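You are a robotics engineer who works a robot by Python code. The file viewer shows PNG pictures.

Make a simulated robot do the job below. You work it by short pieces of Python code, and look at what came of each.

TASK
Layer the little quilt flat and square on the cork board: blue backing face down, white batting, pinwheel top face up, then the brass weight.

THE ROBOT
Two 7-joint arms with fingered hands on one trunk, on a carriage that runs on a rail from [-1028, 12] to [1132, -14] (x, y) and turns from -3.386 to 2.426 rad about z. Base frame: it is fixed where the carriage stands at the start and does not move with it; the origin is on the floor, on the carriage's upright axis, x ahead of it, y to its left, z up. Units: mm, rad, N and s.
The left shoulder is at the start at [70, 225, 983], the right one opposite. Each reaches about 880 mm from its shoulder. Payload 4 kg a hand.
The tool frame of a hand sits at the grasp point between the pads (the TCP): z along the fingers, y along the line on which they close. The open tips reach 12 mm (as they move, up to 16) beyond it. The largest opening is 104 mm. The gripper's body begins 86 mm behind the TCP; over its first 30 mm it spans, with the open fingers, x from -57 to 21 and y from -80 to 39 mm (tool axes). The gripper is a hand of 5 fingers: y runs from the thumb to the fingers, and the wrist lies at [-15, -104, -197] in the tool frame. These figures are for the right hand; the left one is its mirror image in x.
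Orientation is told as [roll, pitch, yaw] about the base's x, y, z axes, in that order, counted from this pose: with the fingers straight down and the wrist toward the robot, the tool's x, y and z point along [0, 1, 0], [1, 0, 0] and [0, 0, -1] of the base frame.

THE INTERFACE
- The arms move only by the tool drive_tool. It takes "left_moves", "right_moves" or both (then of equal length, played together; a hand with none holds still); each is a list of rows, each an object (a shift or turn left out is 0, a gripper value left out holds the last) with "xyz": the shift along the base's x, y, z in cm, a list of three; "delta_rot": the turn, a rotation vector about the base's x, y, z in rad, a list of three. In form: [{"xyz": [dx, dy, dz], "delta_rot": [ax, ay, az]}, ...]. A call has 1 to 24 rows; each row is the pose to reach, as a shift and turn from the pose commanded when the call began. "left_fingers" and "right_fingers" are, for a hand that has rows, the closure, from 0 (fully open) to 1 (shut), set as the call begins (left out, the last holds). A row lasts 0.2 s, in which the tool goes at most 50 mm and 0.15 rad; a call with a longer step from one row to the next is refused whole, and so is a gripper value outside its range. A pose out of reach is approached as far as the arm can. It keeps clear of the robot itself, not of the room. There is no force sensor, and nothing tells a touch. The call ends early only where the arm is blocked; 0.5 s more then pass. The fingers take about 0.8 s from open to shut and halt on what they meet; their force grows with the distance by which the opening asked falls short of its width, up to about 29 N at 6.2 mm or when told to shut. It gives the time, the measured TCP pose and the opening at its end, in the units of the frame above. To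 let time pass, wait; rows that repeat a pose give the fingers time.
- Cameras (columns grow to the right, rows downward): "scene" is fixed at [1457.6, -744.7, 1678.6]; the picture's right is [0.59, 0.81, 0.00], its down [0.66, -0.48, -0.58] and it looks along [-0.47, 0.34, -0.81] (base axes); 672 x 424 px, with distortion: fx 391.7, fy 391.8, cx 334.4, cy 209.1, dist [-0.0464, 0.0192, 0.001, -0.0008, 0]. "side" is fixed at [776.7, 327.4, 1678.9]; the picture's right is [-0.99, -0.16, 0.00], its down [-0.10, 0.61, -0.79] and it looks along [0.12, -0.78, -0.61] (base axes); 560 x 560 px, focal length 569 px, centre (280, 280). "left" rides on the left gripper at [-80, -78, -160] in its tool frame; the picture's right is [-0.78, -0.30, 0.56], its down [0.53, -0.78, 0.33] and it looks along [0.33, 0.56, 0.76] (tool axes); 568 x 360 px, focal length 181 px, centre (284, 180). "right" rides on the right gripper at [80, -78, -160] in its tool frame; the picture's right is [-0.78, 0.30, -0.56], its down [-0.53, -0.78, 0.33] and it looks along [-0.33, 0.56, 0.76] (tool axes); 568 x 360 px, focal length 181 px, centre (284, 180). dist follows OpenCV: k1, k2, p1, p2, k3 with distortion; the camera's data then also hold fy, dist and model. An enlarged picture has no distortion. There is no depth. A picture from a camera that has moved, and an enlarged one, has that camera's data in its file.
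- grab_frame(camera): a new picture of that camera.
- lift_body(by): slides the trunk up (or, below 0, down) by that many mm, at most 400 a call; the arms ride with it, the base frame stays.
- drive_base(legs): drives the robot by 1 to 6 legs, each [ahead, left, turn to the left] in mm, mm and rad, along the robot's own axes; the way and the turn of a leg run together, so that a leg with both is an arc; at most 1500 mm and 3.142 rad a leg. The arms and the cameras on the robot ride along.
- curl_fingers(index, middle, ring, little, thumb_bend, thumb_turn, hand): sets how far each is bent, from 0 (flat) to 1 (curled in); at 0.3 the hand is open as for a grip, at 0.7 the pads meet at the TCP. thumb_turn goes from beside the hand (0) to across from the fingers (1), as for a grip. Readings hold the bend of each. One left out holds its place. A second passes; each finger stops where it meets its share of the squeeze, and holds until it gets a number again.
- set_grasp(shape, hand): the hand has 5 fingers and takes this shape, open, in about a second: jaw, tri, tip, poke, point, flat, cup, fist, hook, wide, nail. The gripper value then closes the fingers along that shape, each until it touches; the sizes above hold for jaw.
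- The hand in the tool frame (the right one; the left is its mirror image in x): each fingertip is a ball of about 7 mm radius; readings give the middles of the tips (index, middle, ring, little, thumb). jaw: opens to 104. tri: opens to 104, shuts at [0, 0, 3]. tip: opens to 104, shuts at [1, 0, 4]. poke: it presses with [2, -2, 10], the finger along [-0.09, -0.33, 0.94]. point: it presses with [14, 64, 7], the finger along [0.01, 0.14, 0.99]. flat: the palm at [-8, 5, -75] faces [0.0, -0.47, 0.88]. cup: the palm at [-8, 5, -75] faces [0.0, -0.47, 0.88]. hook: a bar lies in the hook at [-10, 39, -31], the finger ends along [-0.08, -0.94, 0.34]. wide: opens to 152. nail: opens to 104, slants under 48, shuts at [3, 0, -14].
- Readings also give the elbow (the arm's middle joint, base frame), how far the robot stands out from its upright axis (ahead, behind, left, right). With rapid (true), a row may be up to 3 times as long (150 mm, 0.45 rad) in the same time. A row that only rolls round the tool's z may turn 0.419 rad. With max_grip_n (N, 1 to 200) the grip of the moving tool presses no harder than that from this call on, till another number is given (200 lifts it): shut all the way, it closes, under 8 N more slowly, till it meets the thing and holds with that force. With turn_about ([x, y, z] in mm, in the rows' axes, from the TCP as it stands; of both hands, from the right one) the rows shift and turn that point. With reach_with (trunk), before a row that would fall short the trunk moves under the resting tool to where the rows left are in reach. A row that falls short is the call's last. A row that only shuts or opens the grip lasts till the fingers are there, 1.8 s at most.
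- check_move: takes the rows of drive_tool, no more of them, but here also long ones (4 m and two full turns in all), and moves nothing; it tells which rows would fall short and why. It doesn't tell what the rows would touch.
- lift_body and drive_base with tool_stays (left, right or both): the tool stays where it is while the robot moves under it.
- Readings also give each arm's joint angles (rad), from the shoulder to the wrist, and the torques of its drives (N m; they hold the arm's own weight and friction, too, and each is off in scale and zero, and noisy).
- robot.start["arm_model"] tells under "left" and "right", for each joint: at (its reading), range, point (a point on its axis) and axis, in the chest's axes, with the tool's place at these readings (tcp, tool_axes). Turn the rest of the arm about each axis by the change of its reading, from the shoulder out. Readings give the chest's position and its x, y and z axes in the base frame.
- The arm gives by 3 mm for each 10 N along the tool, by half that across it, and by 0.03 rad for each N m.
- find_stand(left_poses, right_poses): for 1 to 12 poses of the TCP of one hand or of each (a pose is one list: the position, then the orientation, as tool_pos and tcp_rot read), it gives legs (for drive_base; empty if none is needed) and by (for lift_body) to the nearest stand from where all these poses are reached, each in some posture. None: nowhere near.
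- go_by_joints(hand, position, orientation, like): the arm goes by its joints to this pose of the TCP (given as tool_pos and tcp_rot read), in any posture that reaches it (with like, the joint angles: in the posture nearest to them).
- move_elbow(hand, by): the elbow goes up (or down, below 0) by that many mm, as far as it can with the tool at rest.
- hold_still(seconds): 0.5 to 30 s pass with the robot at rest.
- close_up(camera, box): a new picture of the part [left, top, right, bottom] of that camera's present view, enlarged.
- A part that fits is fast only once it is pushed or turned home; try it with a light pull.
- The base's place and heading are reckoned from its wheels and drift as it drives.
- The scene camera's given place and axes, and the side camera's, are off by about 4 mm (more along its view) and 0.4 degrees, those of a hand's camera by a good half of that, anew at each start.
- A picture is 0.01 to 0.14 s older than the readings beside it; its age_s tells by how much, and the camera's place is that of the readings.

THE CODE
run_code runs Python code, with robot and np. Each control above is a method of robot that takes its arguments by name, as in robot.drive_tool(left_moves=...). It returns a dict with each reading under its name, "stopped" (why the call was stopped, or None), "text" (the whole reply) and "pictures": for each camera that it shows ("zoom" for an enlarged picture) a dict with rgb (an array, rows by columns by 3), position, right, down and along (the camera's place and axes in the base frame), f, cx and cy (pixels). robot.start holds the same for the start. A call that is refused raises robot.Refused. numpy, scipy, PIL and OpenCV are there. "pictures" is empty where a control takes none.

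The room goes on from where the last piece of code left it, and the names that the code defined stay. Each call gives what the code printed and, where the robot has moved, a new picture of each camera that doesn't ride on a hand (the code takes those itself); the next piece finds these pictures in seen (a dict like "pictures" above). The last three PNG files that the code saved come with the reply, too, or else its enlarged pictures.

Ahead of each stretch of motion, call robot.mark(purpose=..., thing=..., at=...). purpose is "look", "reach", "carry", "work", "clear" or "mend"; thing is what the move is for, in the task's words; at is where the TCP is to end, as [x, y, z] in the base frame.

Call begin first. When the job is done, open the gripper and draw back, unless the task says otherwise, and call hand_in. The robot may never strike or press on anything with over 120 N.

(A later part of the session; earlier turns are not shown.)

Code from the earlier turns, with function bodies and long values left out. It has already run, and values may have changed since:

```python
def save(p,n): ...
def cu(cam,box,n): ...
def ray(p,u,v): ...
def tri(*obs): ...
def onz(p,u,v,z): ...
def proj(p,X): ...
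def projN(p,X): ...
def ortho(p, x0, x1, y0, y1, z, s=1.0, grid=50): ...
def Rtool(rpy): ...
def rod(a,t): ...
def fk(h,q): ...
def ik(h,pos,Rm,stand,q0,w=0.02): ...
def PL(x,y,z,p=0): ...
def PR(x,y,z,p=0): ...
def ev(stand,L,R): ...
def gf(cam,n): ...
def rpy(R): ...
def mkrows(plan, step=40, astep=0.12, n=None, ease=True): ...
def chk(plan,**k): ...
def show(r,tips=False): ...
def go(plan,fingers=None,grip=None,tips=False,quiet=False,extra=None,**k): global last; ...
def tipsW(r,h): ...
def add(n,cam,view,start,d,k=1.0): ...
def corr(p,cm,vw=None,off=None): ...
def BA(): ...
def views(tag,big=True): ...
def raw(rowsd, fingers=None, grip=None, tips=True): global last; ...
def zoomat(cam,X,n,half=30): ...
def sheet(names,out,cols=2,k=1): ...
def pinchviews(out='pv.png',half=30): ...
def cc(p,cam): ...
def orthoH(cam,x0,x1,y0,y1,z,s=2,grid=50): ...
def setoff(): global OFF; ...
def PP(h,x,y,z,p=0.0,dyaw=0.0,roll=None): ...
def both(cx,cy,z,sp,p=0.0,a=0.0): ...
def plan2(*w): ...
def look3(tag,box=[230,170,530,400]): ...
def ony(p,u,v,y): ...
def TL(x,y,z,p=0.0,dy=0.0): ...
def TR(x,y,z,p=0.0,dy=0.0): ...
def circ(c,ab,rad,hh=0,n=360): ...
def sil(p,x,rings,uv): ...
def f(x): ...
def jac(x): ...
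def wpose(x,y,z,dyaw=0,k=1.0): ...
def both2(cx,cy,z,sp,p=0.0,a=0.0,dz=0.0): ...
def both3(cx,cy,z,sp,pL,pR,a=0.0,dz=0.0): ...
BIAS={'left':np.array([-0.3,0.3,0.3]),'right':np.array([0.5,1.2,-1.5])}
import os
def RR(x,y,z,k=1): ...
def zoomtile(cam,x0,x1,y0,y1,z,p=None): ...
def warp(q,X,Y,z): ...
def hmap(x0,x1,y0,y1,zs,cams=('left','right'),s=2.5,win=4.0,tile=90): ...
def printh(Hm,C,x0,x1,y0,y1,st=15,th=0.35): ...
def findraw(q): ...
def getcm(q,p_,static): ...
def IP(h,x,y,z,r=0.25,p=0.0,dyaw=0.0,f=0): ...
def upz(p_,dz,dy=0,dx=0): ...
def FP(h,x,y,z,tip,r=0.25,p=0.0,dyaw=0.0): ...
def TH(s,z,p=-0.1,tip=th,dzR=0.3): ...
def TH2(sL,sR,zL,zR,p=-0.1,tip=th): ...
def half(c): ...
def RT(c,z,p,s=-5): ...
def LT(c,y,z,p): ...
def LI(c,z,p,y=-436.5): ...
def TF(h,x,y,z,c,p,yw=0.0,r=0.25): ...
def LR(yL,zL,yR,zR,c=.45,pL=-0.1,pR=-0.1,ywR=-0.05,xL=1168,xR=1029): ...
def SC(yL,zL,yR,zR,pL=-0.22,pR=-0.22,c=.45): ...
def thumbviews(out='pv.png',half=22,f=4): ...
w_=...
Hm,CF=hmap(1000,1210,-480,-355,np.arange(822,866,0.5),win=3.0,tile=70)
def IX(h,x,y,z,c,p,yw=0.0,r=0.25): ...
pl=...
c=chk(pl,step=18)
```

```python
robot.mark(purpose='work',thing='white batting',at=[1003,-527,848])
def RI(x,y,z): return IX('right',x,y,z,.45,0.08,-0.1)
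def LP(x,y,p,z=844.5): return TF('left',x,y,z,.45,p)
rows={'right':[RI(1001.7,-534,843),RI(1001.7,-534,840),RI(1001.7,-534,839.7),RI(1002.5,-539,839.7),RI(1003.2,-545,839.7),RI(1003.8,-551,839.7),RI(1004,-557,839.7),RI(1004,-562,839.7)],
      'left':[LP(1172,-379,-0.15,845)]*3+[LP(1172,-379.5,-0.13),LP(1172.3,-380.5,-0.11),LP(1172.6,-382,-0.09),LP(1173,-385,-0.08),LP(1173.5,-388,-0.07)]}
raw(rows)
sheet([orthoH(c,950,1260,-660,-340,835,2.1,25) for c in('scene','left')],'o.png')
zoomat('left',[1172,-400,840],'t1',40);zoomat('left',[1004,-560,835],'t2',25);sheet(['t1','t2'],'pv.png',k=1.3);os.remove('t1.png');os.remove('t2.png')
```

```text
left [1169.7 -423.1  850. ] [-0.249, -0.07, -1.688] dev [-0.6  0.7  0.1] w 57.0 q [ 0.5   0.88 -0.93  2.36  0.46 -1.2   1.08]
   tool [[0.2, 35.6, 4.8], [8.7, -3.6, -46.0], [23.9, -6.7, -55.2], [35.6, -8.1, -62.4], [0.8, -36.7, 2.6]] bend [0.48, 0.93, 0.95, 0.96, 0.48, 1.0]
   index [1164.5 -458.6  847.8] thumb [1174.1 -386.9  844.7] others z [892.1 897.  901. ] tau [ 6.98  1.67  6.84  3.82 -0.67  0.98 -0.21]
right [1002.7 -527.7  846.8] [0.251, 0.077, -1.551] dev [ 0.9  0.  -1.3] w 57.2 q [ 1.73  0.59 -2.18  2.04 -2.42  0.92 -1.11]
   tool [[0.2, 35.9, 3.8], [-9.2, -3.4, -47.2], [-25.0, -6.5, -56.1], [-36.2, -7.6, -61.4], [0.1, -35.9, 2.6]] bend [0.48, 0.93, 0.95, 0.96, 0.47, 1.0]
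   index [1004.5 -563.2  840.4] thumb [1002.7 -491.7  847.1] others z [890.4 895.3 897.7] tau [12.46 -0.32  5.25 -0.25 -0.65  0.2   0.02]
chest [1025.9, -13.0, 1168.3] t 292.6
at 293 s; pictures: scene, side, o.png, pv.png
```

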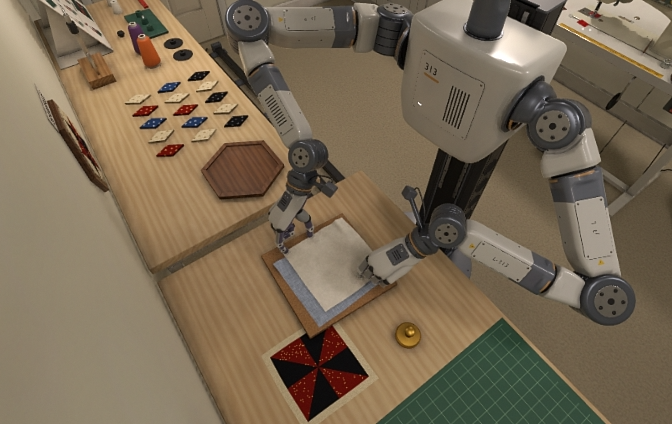

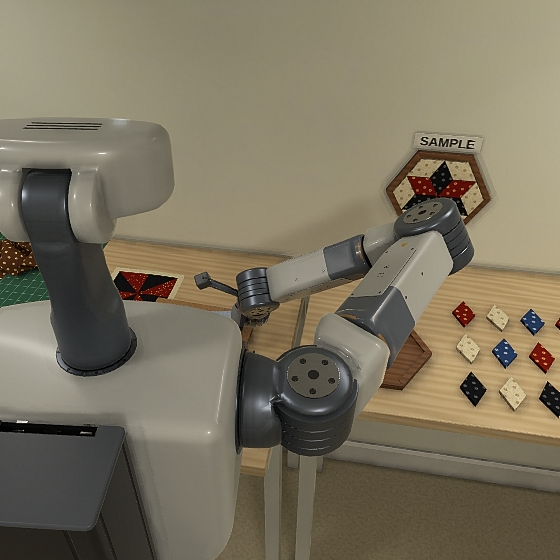

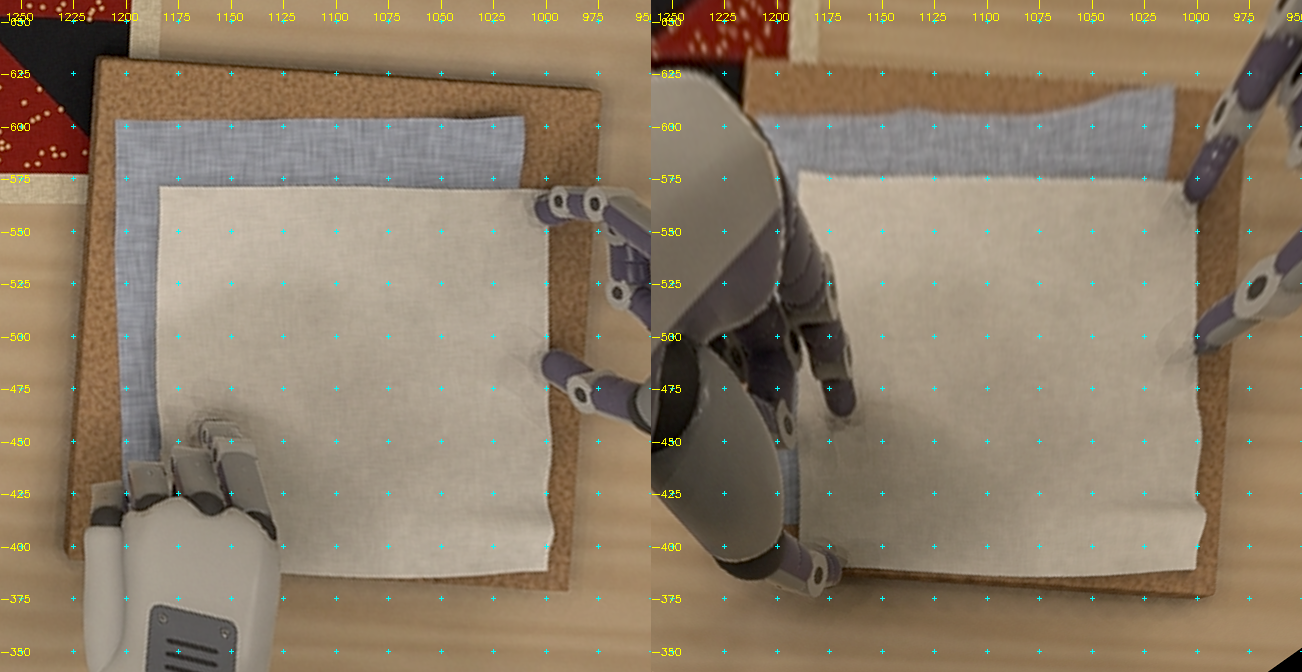

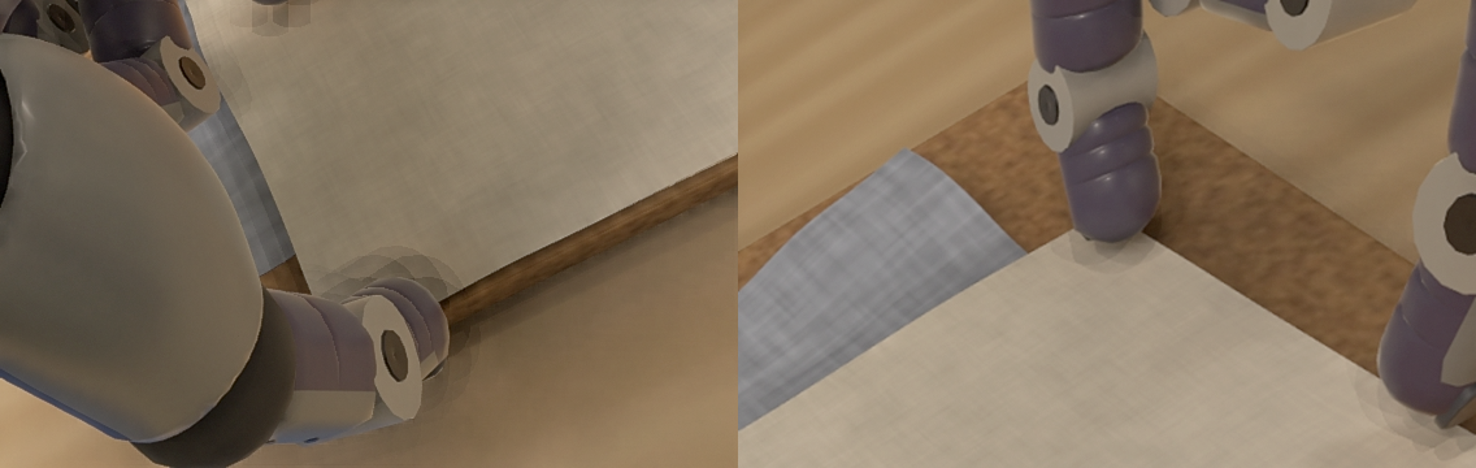

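```python
rows={'right':[RI(1004,-562,839.7)]*3+[RI(1004+5.5*k/4,-562-11*k/4,839.7) for k in(1,2,3,4)],
      'left':[LP(1173.5,-391,-0.08,846),LP(1173.5,-394,-0.08,844),LP(1173.5,-394,-0.08,840.7)]+[LP(1173.5+5.5*k/4,-394-11*k/4,-0.08,840.7) for k in(1,2,3,4)]}
raw(rows)
sheet([orthoH(c,950,1260,-660,-340,835,2.1,25) for c in('scene','left')],'o.png')
zoomat('left',[1178,-410,840],'t1',30);zoomat('left',[1010,-575,835],'t2',25);sheet(['t1','t2'],'pv.png',k=1.3);os.remove('t1.png');os.remove('t2.png')
```

```text
left [1176.3 -439.9  848.8] [-0.255, -0.073, -1.688] dev [0.4 0.8 2.3] w 59.5 q [ 0.51  0.88 -0.92  2.3   0.49 -1.16  1.05]
   tool [[0.2, 35.6, 4.8], [8.7, -3.6, -46.0], [23.9, -6.7, -55.2], [35.6, -8.1, -62.4], [-1.1, -37.4, 4.3]] bend [0.48, 0.93, 0.95, 0.96, 0.45, 1.0]
   index [1171.1 -475.4  846.7] thumb [1178.5 -402.9  842.2] others z [890.7 895.6 899.5] tau [ 6.56  2.85  6.68  2.55 -0.69  0.82 -0.33]
right [1008.2 -538.4  847.8] [0.252, 0.077, -1.551] dev [ 0.9  0.3 -0.3] w 57.9 q [ 1.73  0.57 -2.17  2.   -2.39  0.9  -1.14]
   tool [[0.2, 35.3, 4.6], [-9.2, -3.4, -47.2], [-25.0, -6.5, -56.1], [-36.2, -7.6, -61.4], [0.1, -35.9, 2.6]] bend [0.48, 0.93, 0.95, 0.96, 0.47, 1.0]
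   index [1010.2 -573.2  840.7] thumb [1008.2 -502.4  848.1] others z [891.3 896.3 898.7] tau [12.6  -0.8   5.03 -0.08 -0.56  0.22  0.03]
chest [1024.9, -11.3, 1167.8] t 294.5
at 295 s; pictures: scene, side, o.png, pv.png
```

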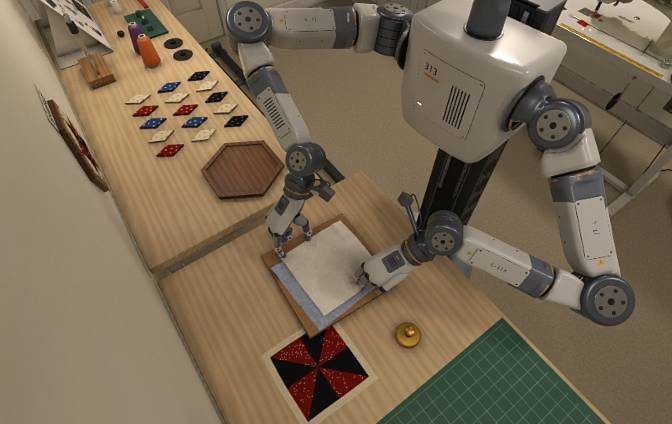

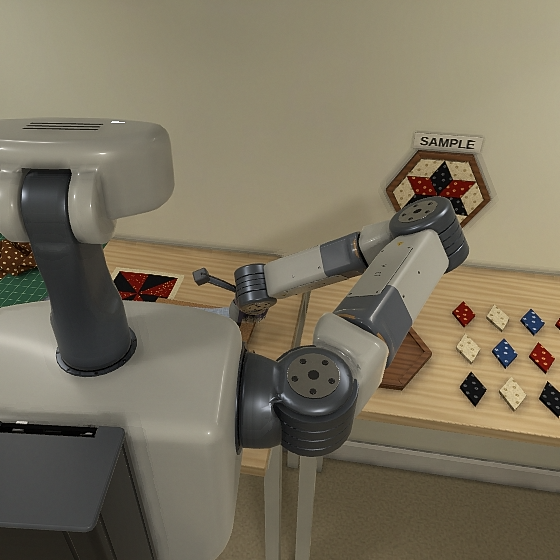

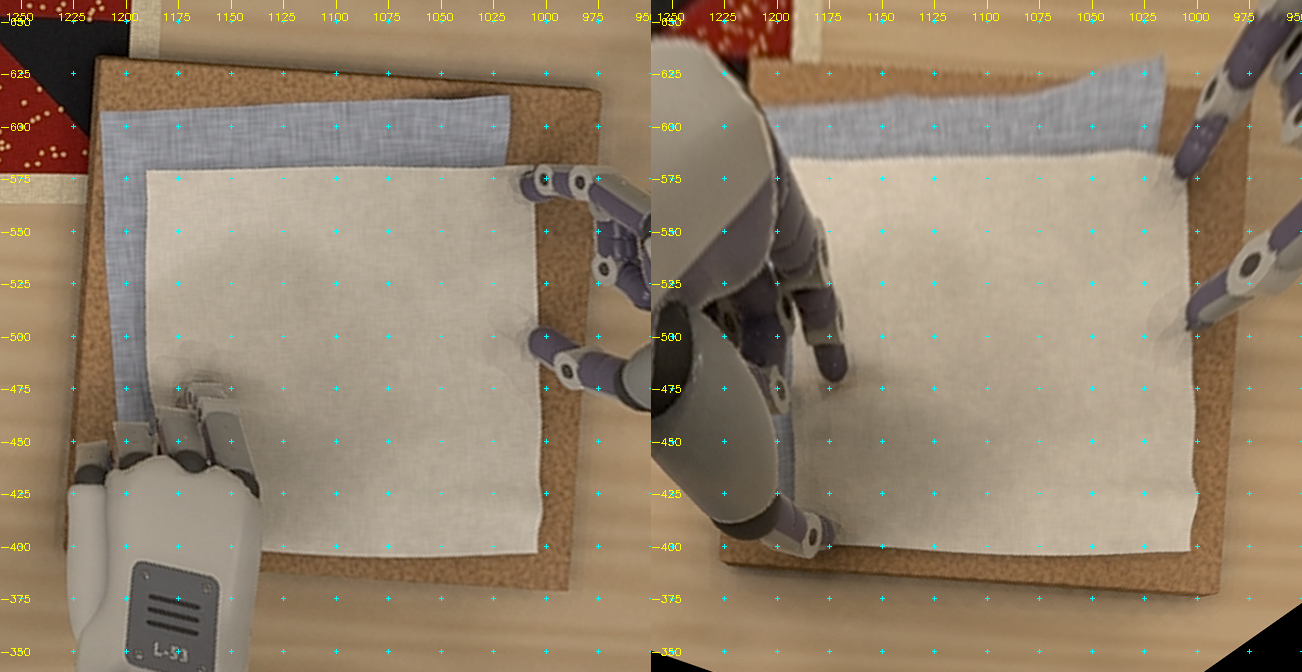

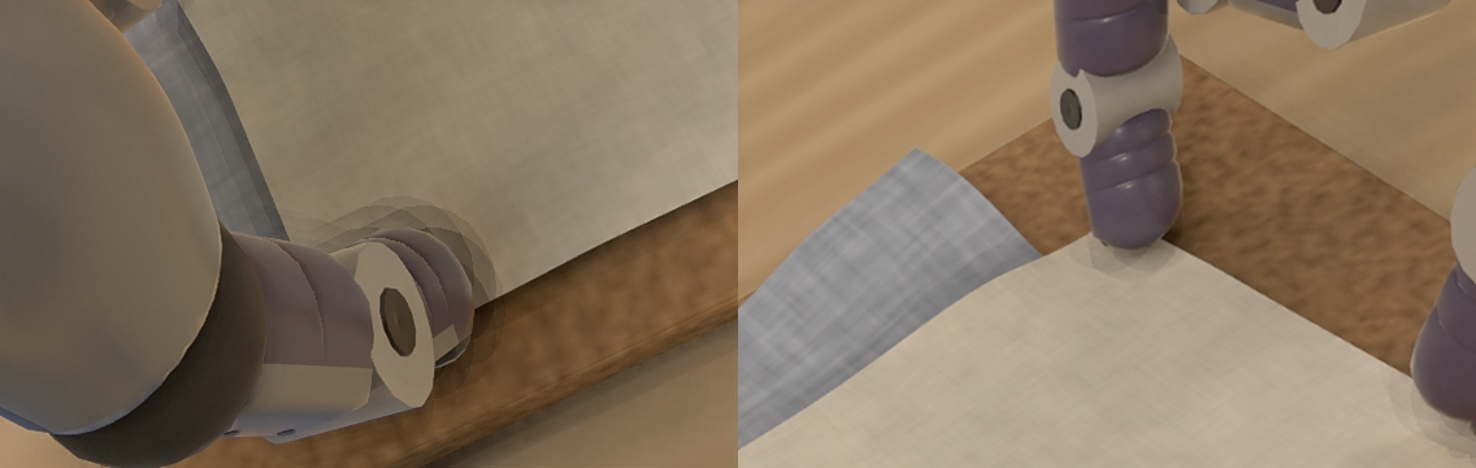

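```python
robot.mark(purpose='mend',thing='white batting',at=[1172,-428,847])
def RP(x,y,z,p=-0.1): return TF('right',x,y,z,.45,p,-0.05)
rows={'right':[RI(1009.5,-573,847),RI(1010,-568,858),RP(1014,-470,864,0.03),RP(1020,-445,862,-0.02),RP(1027,-423,857,-0.07),RP(1030,-414,851),RP(1030,-413.5,844),RP(1030,-413.5,840.2),RP(1030,-413.5,840),
               RP(1030,-407,840),RP(1030,-399,840),RP(1030,-391,840),RP(1030,-384.5,840),RP(1030,-384,840),RP(1030,-383,848),RP(1031,-378,858)],
      'left':[LP(1179,-405,-0.08,840.7),LP(1179,-400,-0.09,840.7),LP(1179,-395,-0.1,840.7),LP(1179,-394,-0.1,840.7),LP(1178,-395,-0.1,849),LP(1175,-408,-0.1,850),LP(1174,-410.5,-0.1,845),LP(1174,-410.5,-0.1,840.7),LP(1174,-410.5,-0.1,840.5),
              LP(1174,-407,-0.1,840.5),LP(1174,-402.5,-0.1,840.5),LP(1174,-398,-0.1,840.5),LP(1174,-394,-0.1,840.5),LP(1174,-393.5,-0.1,840.5),LP(1174,-392,-0.1,847),LP(1174,-380,-0.12,856)]}
raw(rows)
sheet([orthoH(c,950,1260,-660,-340,835,2.1,25) for c in('scene','right')],'o.png')
sheet([orthoH(c,980,1230,-450,-330,833,5,10) for c in('left','right')],'o2.png',cols=1)
```

```text
left [1171.9 -415.6  864.4] [-0.251, -0.118, -1.689] dev [ 1.  -0.2  1.2] w 57.3 q [ 0.46  0.9  -0.9   2.42  0.41 -1.2   1.1 ]
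   tool [[0.2, 35.6, 4.8], [8.7, -3.6, -46.0], [23.9, -6.7, -55.2], [35.6, -8.1, -62.4], [0.3, -37.0, 3.1]] bend [0.48, 0.93, 0.95, 0.96, 0.48, 1.0]
   index [1166.7 -451.1  863.9] thumb [1175.7 -379.4  857. ] others z [906.1 910.8 914.7] tau [ 6.58  2.06  6.64  3.49 -0.63  0.95 -0.24]
right [1032.6 -414.6  864.5] [0.25, -0.101, -1.503] dev [ 0.4  0.  -1.8] w 59.0 q [ 1.61  0.47 -2.15  2.4  -2.76  1.41 -0.81]
   tool [[0.5, 35.7, 4.1], [-9.2, -3.4, -47.2], [-25.0, -6.5, -56.1], [-36.2, -7.6, -61.4], [0.5, -36.6, 2.8]] bend [0.47, 0.93, 0.95, 0.96, 0.47, 1.0]
   index [1036.5 -450.3  864.3] thumb [1031.3 -378.5  858.2] others z [907.4 911.8 914. ] tau [11.34 -0.14  4.39  1.87 -0.81  0.53  0.01]
chest [1025.2, -12.7, 1169.8] t 298.4
at 298 s; pictures: scene, side, o.png, o2.png
```

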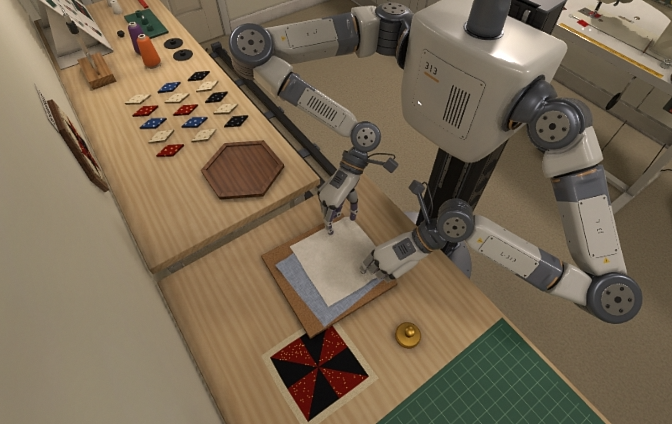

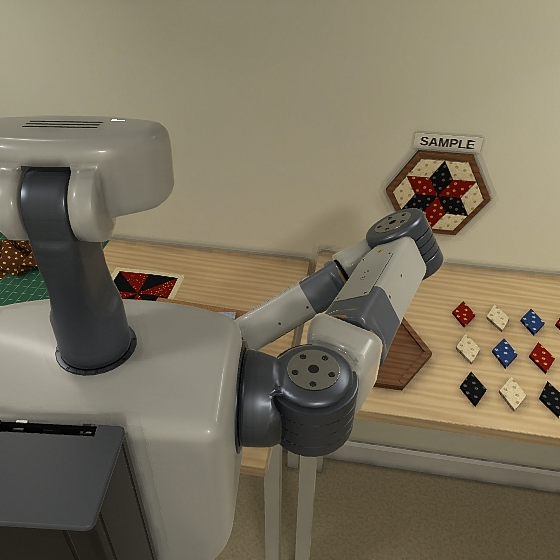

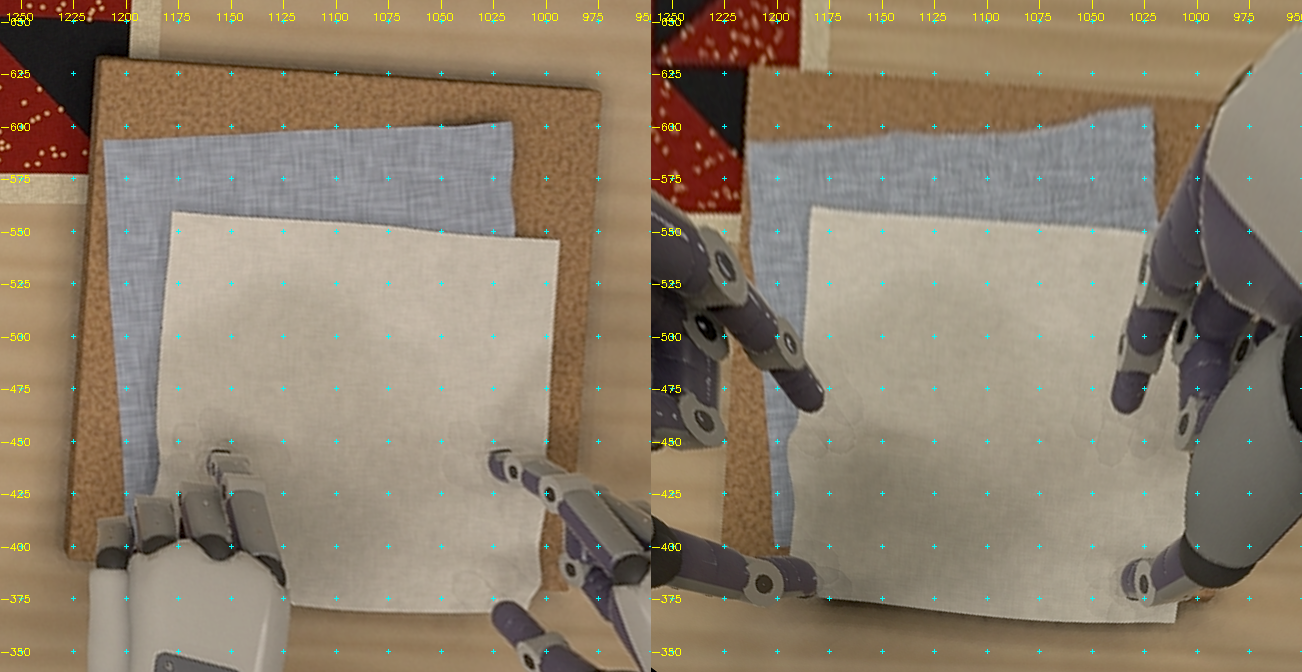

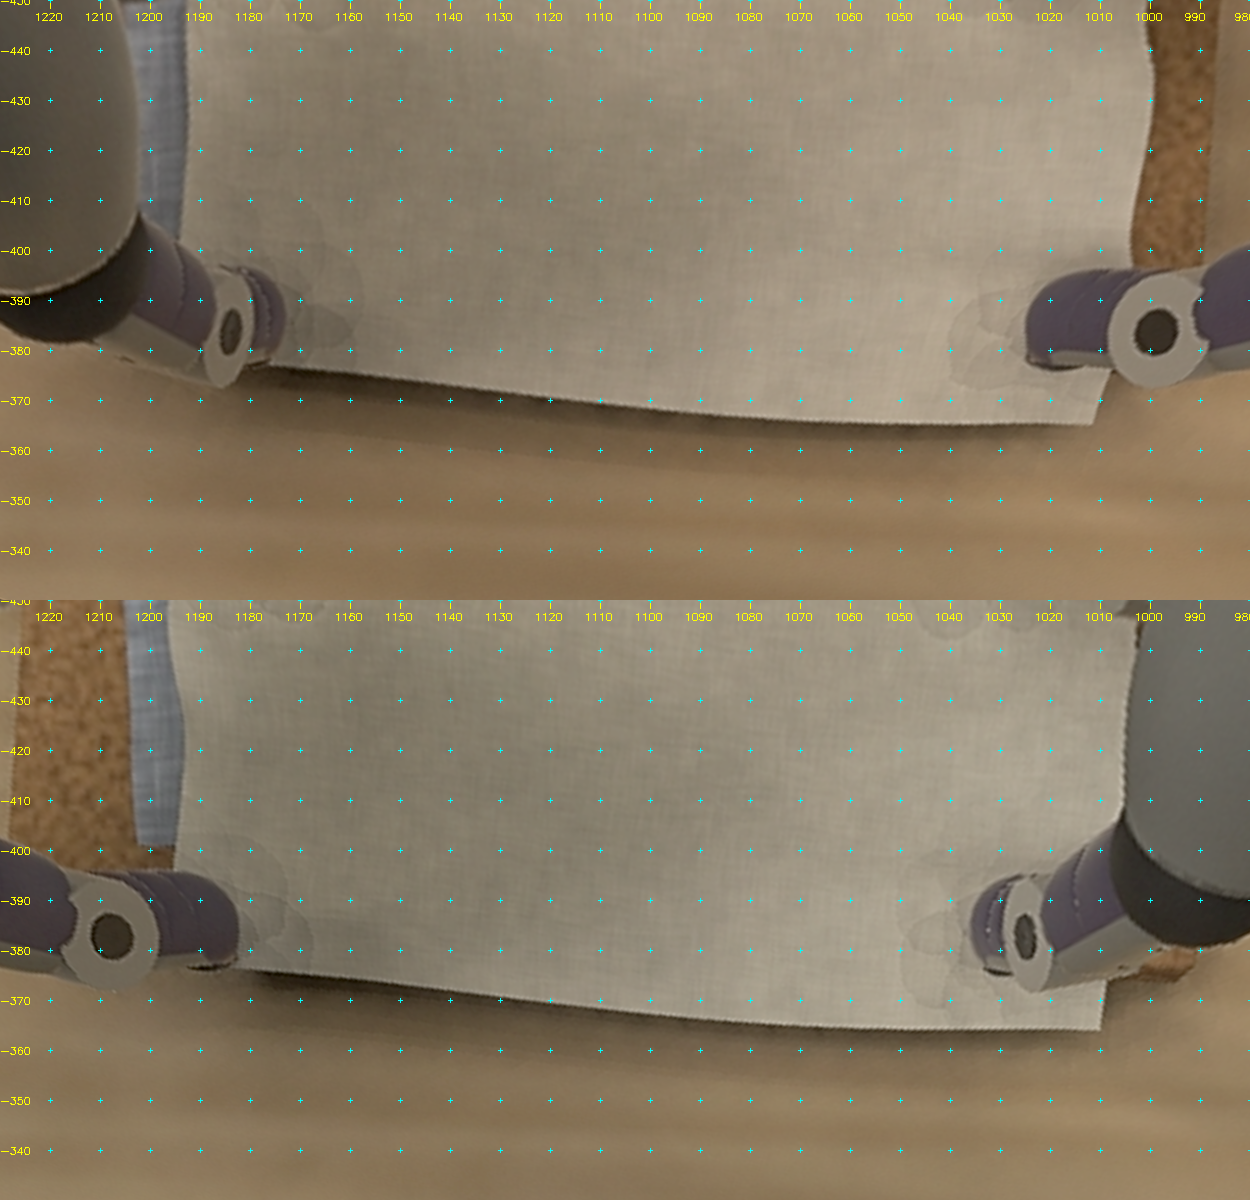

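```python
robot.mark(purpose='reach',thing='white batting',at=[1172,-418,853])
def SC(yL,zL,yR,zR,pL=-0.22,pR=-0.22,c=.45): return TF('left',1176,yL,zL,c,pL),TF('right',1032,yR,zR,c,pR,-0.05)
w_=[SC(-369,853,-362,854,-0.17,-0.16),SC(-363,843,-352.5,843),SC(-362.5,833,-352,833),SC(-364,829.6,-353.5,829.2),SC(-368,829.6,-357,829),SC(-372.5,829.8,-361.5,829),
    SC(-375.5,832,-364.5,831.5),SC(-378,836.5,-367,836,-0.21,-0.21),SC(-381,841,-370,841,-0.2,-0.2),SC(-384,845.5,-373.5,845.5,-0.18,-0.18)]
raw(plan2(*w_))
thumbviews(half=34)
```

```text
left [1172.9 -418.4  855.4] [-0.252, -0.187, -1.691] dev [-0.   0.5  0.6] w 57.3 q [ 0.41  0.93 -0.92  2.41  0.3  -1.11  1.13]
   tool [[0.2, 35.6, 4.8], [8.7, -3.6, -46.0], [23.9, -6.7, -55.2], [35.6, -8.1, -62.4], [0.3, -37.0, 3.1]] bend [0.48, 0.93, 0.95, 0.96, 0.48, 1.0]
   index [1167.6 -453.9  857.4] thumb [1176.7 -382.8  845.5] others z [896.4 900.8 904.5] tau [ 6.01  3.11  6.94  3.8  -0.68  1.17 -0.22]
right [1033.6 -409.6  856.9] [0.251, -0.184, -1.503] dev [ 0.5 -0.1  0.3] w 58.2 q [ 1.82  0.21 -2.43  2.41 -2.82  1.42 -0.43]
   tool [[0.5, 35.7, 4.1], [-9.2, -3.4, -47.2], [-25.0, -6.5, -56.1], [-36.2, -7.6, -61.4], [0.6, -35.5, 3.4]] bend [0.47, 0.93, 0.95, 0.96, 0.48, 1.0]
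   index [1037.5 -445.2  859.6] thumb [1032.7 -375.3  847.3] others z [899.  903.  905.1] tau [11.08 -0.22  3.03  1.2  -0.74  0.9   0.  ]
chest [1025.0, -11.2, 1167.3] t 301.1
at 301 s; pictures: scene, side, pv.png
```

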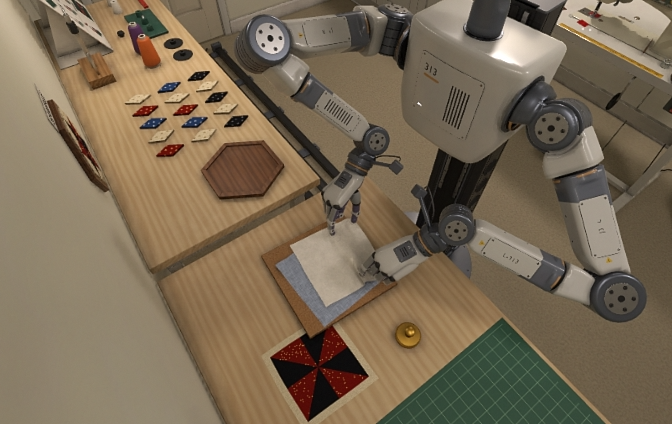

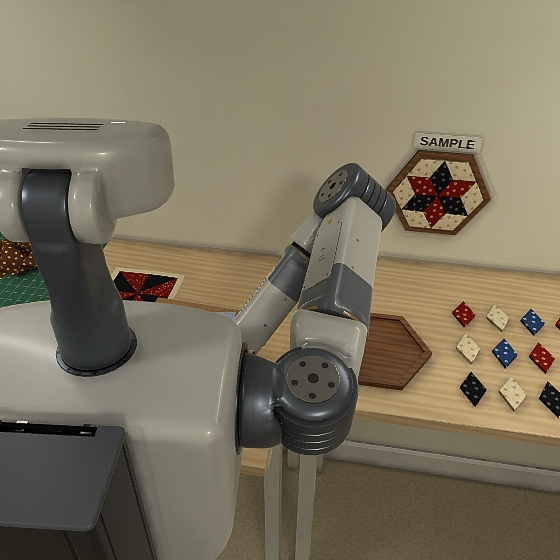

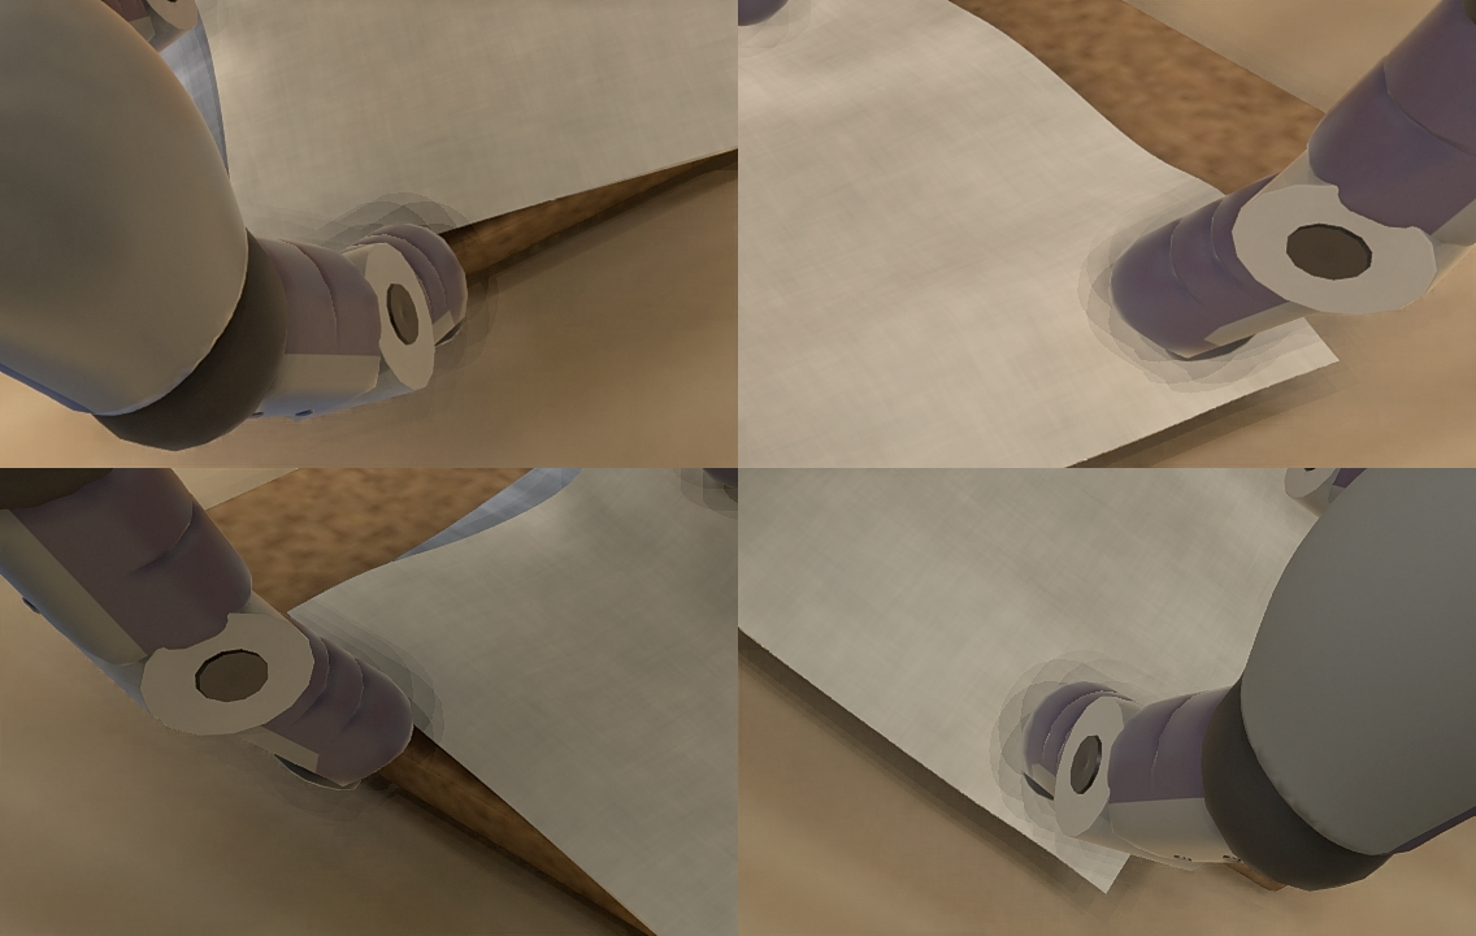

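```python
r=robot.curl_fingers(hand='left',index=0.69);last=r;show(r,True)
ti=np.array(last['left_fingertips'][0]);tt=np.array(last['left_fingertips'][4])
def LTh(y,z,p): return FP('left',1176,y,z,tt,.25,p,0)
def iz(P): return (np.array(P[:3])+BIAS['left']+Rtool(P[3:])@ti)
p_=0.11;zt_=847+(841.0-iz(LTh(-387,847,p_))[2]);print('thumb z',zt_,iz(LTh(-387,zt_,p_)))
raw({'left':[LTh(-385,846,-0.1),LTh(-386,846.3,-0.02),LTh(-387,zt_,0.06),LTh(-387,zt_,p_),LTh(-387,zt_,p_)]})
zoomat('right',[1174,-405,842],'t1',30);zoomat('left',[1174,-405,842],'t2',30);sheet(['t1','t2'],'pv.png',k=1.3);os.remove('t1.png');os.remove('t2.png')
```

```text
left [1172.9 -418.4  855.2] [-0.253, -0.186, -1.69] dev [-0.   0.5  0.4] w 45.5 q [ 0.41  0.93 -0.92  2.41  0.3  -1.1   1.13]
   tool [[-7.1, 23.3, 6.0], [8.7, -3.6, -46.0], [23.9, -6.7, -55.2], [35.6, -8.1, -62.4], [0.3, -37.0, 3.1]] bend [0.55, 0.93, 0.95, 0.96, 0.49, 1.0]
   index [1161.8 -440.9  855.5] thumb [1176.7 -382.8  845.3] others z [896.2 900.6 904.3] tau [ 5.87  2.52  6.86  4.08 -0.67  1.04 -0.21]
right [1033.4 -409.5  856.7] [0.251, -0.184, -1.503] dev [ 0.3 -0.   0.1] w 58.2 q [ 1.81  0.21 -2.43  2.41 -2.82  1.42 -0.43]
   tool [[0.5, 35.7, 4.1], [-9.2, -3.4, -47.2], [-25.0, -6.5, -56.1], [-36.2, -7.6, -61.4], [0.6, -35.5, 3.4]] bend [0.47, 0.93, 0.95, 0.96, 0.48, 1.0]
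   index [1037.3 -445.1  859.4] thumb [1032.5 -375.2  847.1] others z [898.8 902.8 904.9] tau [11.45  0.24  3.49  1.19 -0.65  0.84 -0.02]
chest [1024.8, -11.3, 1167.3] t 302.4
thumb z 848.5927709420214 [1161.01 -445.45  841.  ]
left [1171.7 -424.3  847.5] [-0.248, 0.11, -1.688] dev [-0.6 -0.1  0.2] w 30.3 q [ 0.61  0.83 -0.93  2.27  0.69 -1.33  1.04]
   tool [[-6.0, 7.3, 3.9], [8.7, -3.6, -46.0], [24.0, -7.8, -55.5], [35.6, -8.1, -62.4], [0.3, -37.0, 3.1]] bend [0.69, 0.93, 0.95, 0.96, 0.52, 1.0]
   index [1164.2 -430.5  844.4] thumb [1175.6 -387.4  848.5] others z [890.1 896.  899.8] tau [ 7.73  0.83  7.25  3.21 -0.55  1.   -0.24]
right [1033.5 -409.5  856.7] [0.251, -0.184, -1.503] dev [ 0.4 -0.   0.1] w 58.2 q [ 1.81  0.21 -2.43  2.41 -2.82  1.42 -0.43]
   tool [[0.5, 35.7, 4.1], [-9.2, -3.4, -47.2], [-25.0, -6.5, -56.1], [-36.2, -7.6, -61.4], [0.6, -35.5, 3.4]] bend [0.47, 0.93, 0.95, 0.96, 0.48, 1.0]
   index [1037.4 -445.1  859.4] thumb [1032.6 -375.2  847.1] others z [898.8 902.8 904.9] tau [11.52  0.74  3.38  1.45 -0.71  0.75  0.  ]
chest [1024.8, -11.3, 1167.3] t 303.7
at 304 s; pictures: scene, side, pv.png
```

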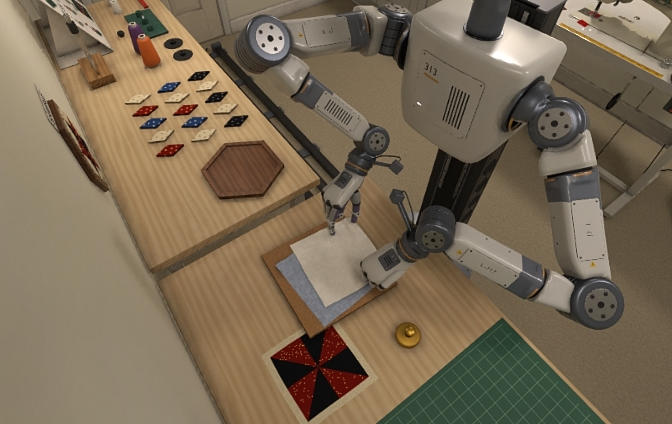

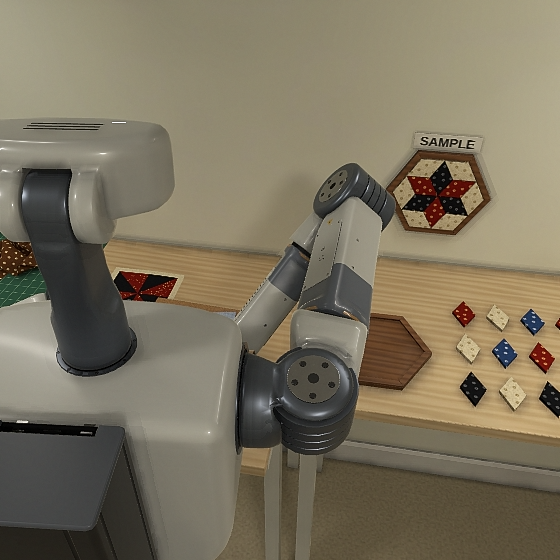

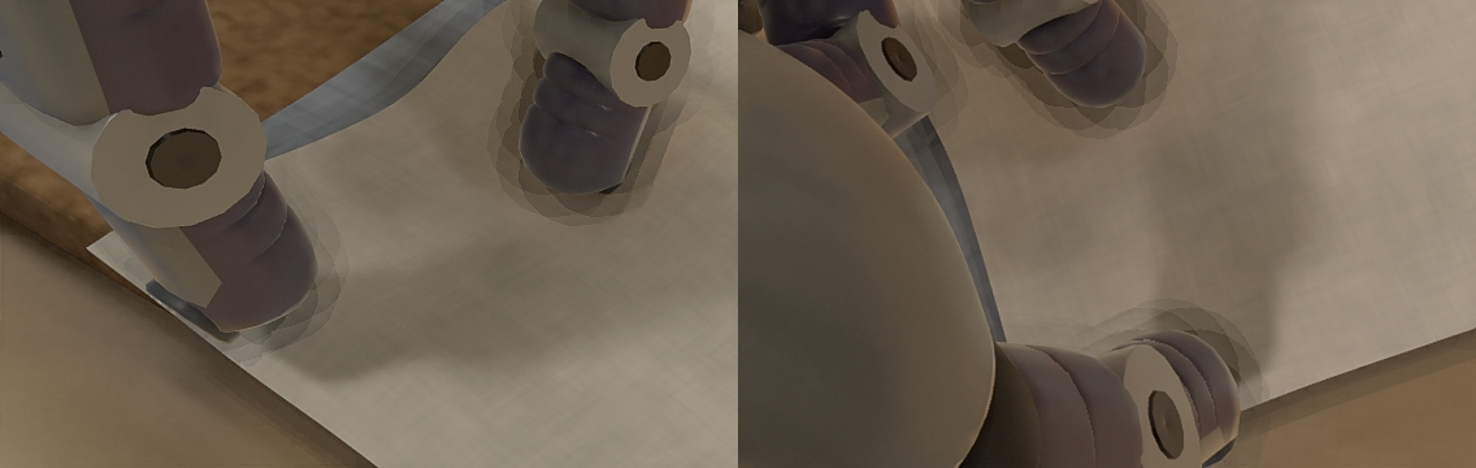

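```python
robot.mark(purpose='reach',thing='white batting',at=[1175,-400,860])
go({'left':[TL(1174,-410,860,-0.02),TL(1175,-400,862,-0.12)],'right':[TR(1031,-394,862,-0.13,-0.05)]},step=12,quiet=True,fingers={'left':0.9,'right':0.9})
r=robot.curl_fingers(hand='left',index=0.25,thumb_bend=0.67);last=r
r=robot.curl_fingers(hand='right',index=0.25,thumb_bend=0.67);last=r;show(r,True)
sheet([orthoH(c,950,1260,-660,-340,835,2.1,25) for c in('scene','right')],'o.png')
sheet([orthoH(c,980,1230,-480,-340,834,5,10) for c in('left','right')],'o2.png',cols=1)
```

```text
Traceback (most recent call last):
  File "code124", line 2, in <module>
    go({'left':[TL(1174,-410,860,-0.02),TL(1175,-400,862,-0.12)],'right':[TR(1031,-394,862,-0.13,-0.05)]},step=12,quiet=True,fingers={'left':0.9,'right':0.9})
    ~~^^^^^^^^^^^^^^^^^^^^^^^^^^^^^^^^^^^^^^^^^^^^^^^^^^^^^^^^^^^^^^^^^^^^^^^^^^^^^^^^^^^^^^^^^^^^^^^^^^^^^^^^^^^^^^^^^^^^^^^^^^^^^^^^^^^^^^^^^^^^^^^^^^^^^^^^
  File "code17", line 36, in go
    rows=mkrows(plan,**k);a={h+'_moves':v for h,v in rows.items()}
  File "code17", line 13, in mkrows
    seg=np.max([np.maximum(np.linalg.norm(np.diff(w[:,:3],axis=0),axis=1)/step,np.linalg.norm(np.diff(w[:,3:],axis=0),axis=1)/astep) for w in W.values()],axis=0)+1e-6
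        ~~~~~~^^^^^^^^^^^^^^^^^^^^^^^^^^^^^^^^^^^^^^^^^^^^^^^^^^^^^^^^^^^^^^^^^^^^^^^^^^^^^^^^^^^^^^^^^^^^^^^^^^^^^^^^^^^^^^^^^^^^^^^^^^^^^^^^^^^^^^^^^^^^^^^^^^^
ValueError: setting an array element with a sequence. The requested array has an inhomogeneous shape after 1 dimensions. The detected shape was (2,) + inhomogeneous part.
at 304 s; pictures: none, as the robot has not moved
```

```python
go({'left':[TL(1173,-418,860,0.02),TL(1175,-400,864,-0.12)],'right':[TR(1032,-402,860,-0.16,-0.05),TR(1031,-394,862,-0.13,-0.05)]},step=12,quiet=True)
r=robot.curl_fingers(hand='left',index=0.25,thumb_bend=0.67);last=r
r=robot.curl_fingers(hand='right',index=0.25,thumb_bend=0.67);last=r;show(r,True)
sheet([orthoH(c,950,1260,-660,-340,835,2.1,25) for c in('scene','right')],'o.png')
sheet([orthoH(c,980,1230,-480,-340,834,5,10) for c in('left','right')],'o2.png',cols=1)
```

```text
left [1174.6 -400.2  865.1] [-0.25, -0.116, -1.688] dev [-0.4 -0.2  1.1] w 58.5 q [ 0.44  0.95 -0.91  2.46  0.39 -1.19  1.13]
   tool [[-6.0, 60.6, 1.7], [8.7, -3.6, -46.0], [24.2, -7.1, -55.4], [35.6, -8.1, -62.4], [-2.3, -12.2, 3.0]] bend [0.28, 0.93, 0.95, 0.96, 0.67, 1.0]
   index [1161.4 -459.3  872. ] thumb [1173.  -388.1  861.4] others z [906.8 911.6 915.5] tau [ 5.69  2.71  6.74  3.79 -0.68  1.07 -0.21]
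right [1031.2 -393.4  861.6] [0.248, -0.133, -1.505] dev [ 0.2  0.6 -0.4] w 51.2 q [ 1.78  0.26 -2.37  2.45 -2.77  1.42 -0.5 ]
   tool [[6.5, 54.9, 3.1], [-9.2, -3.4, -47.2], [-25.0, -6.5, -56.1], [-36.2, -7.6, -61.4], [3.3, -11.6, 1.6]] bend [0.34, 0.93, 0.95, 0.96, 0.67, 1.0]
   index [1041.8 -447.4  867.5] thumb [1034.  -381.8  859.3] others z [904.3 908.6 910.8] tau [11.28  0.08  3.68  1.39 -0.71  0.76 -0.01]
chest [1024.8, -12.8, 1169.1] t 307.7
at 308 s; pictures: scene, side, o.png, o2.png
```

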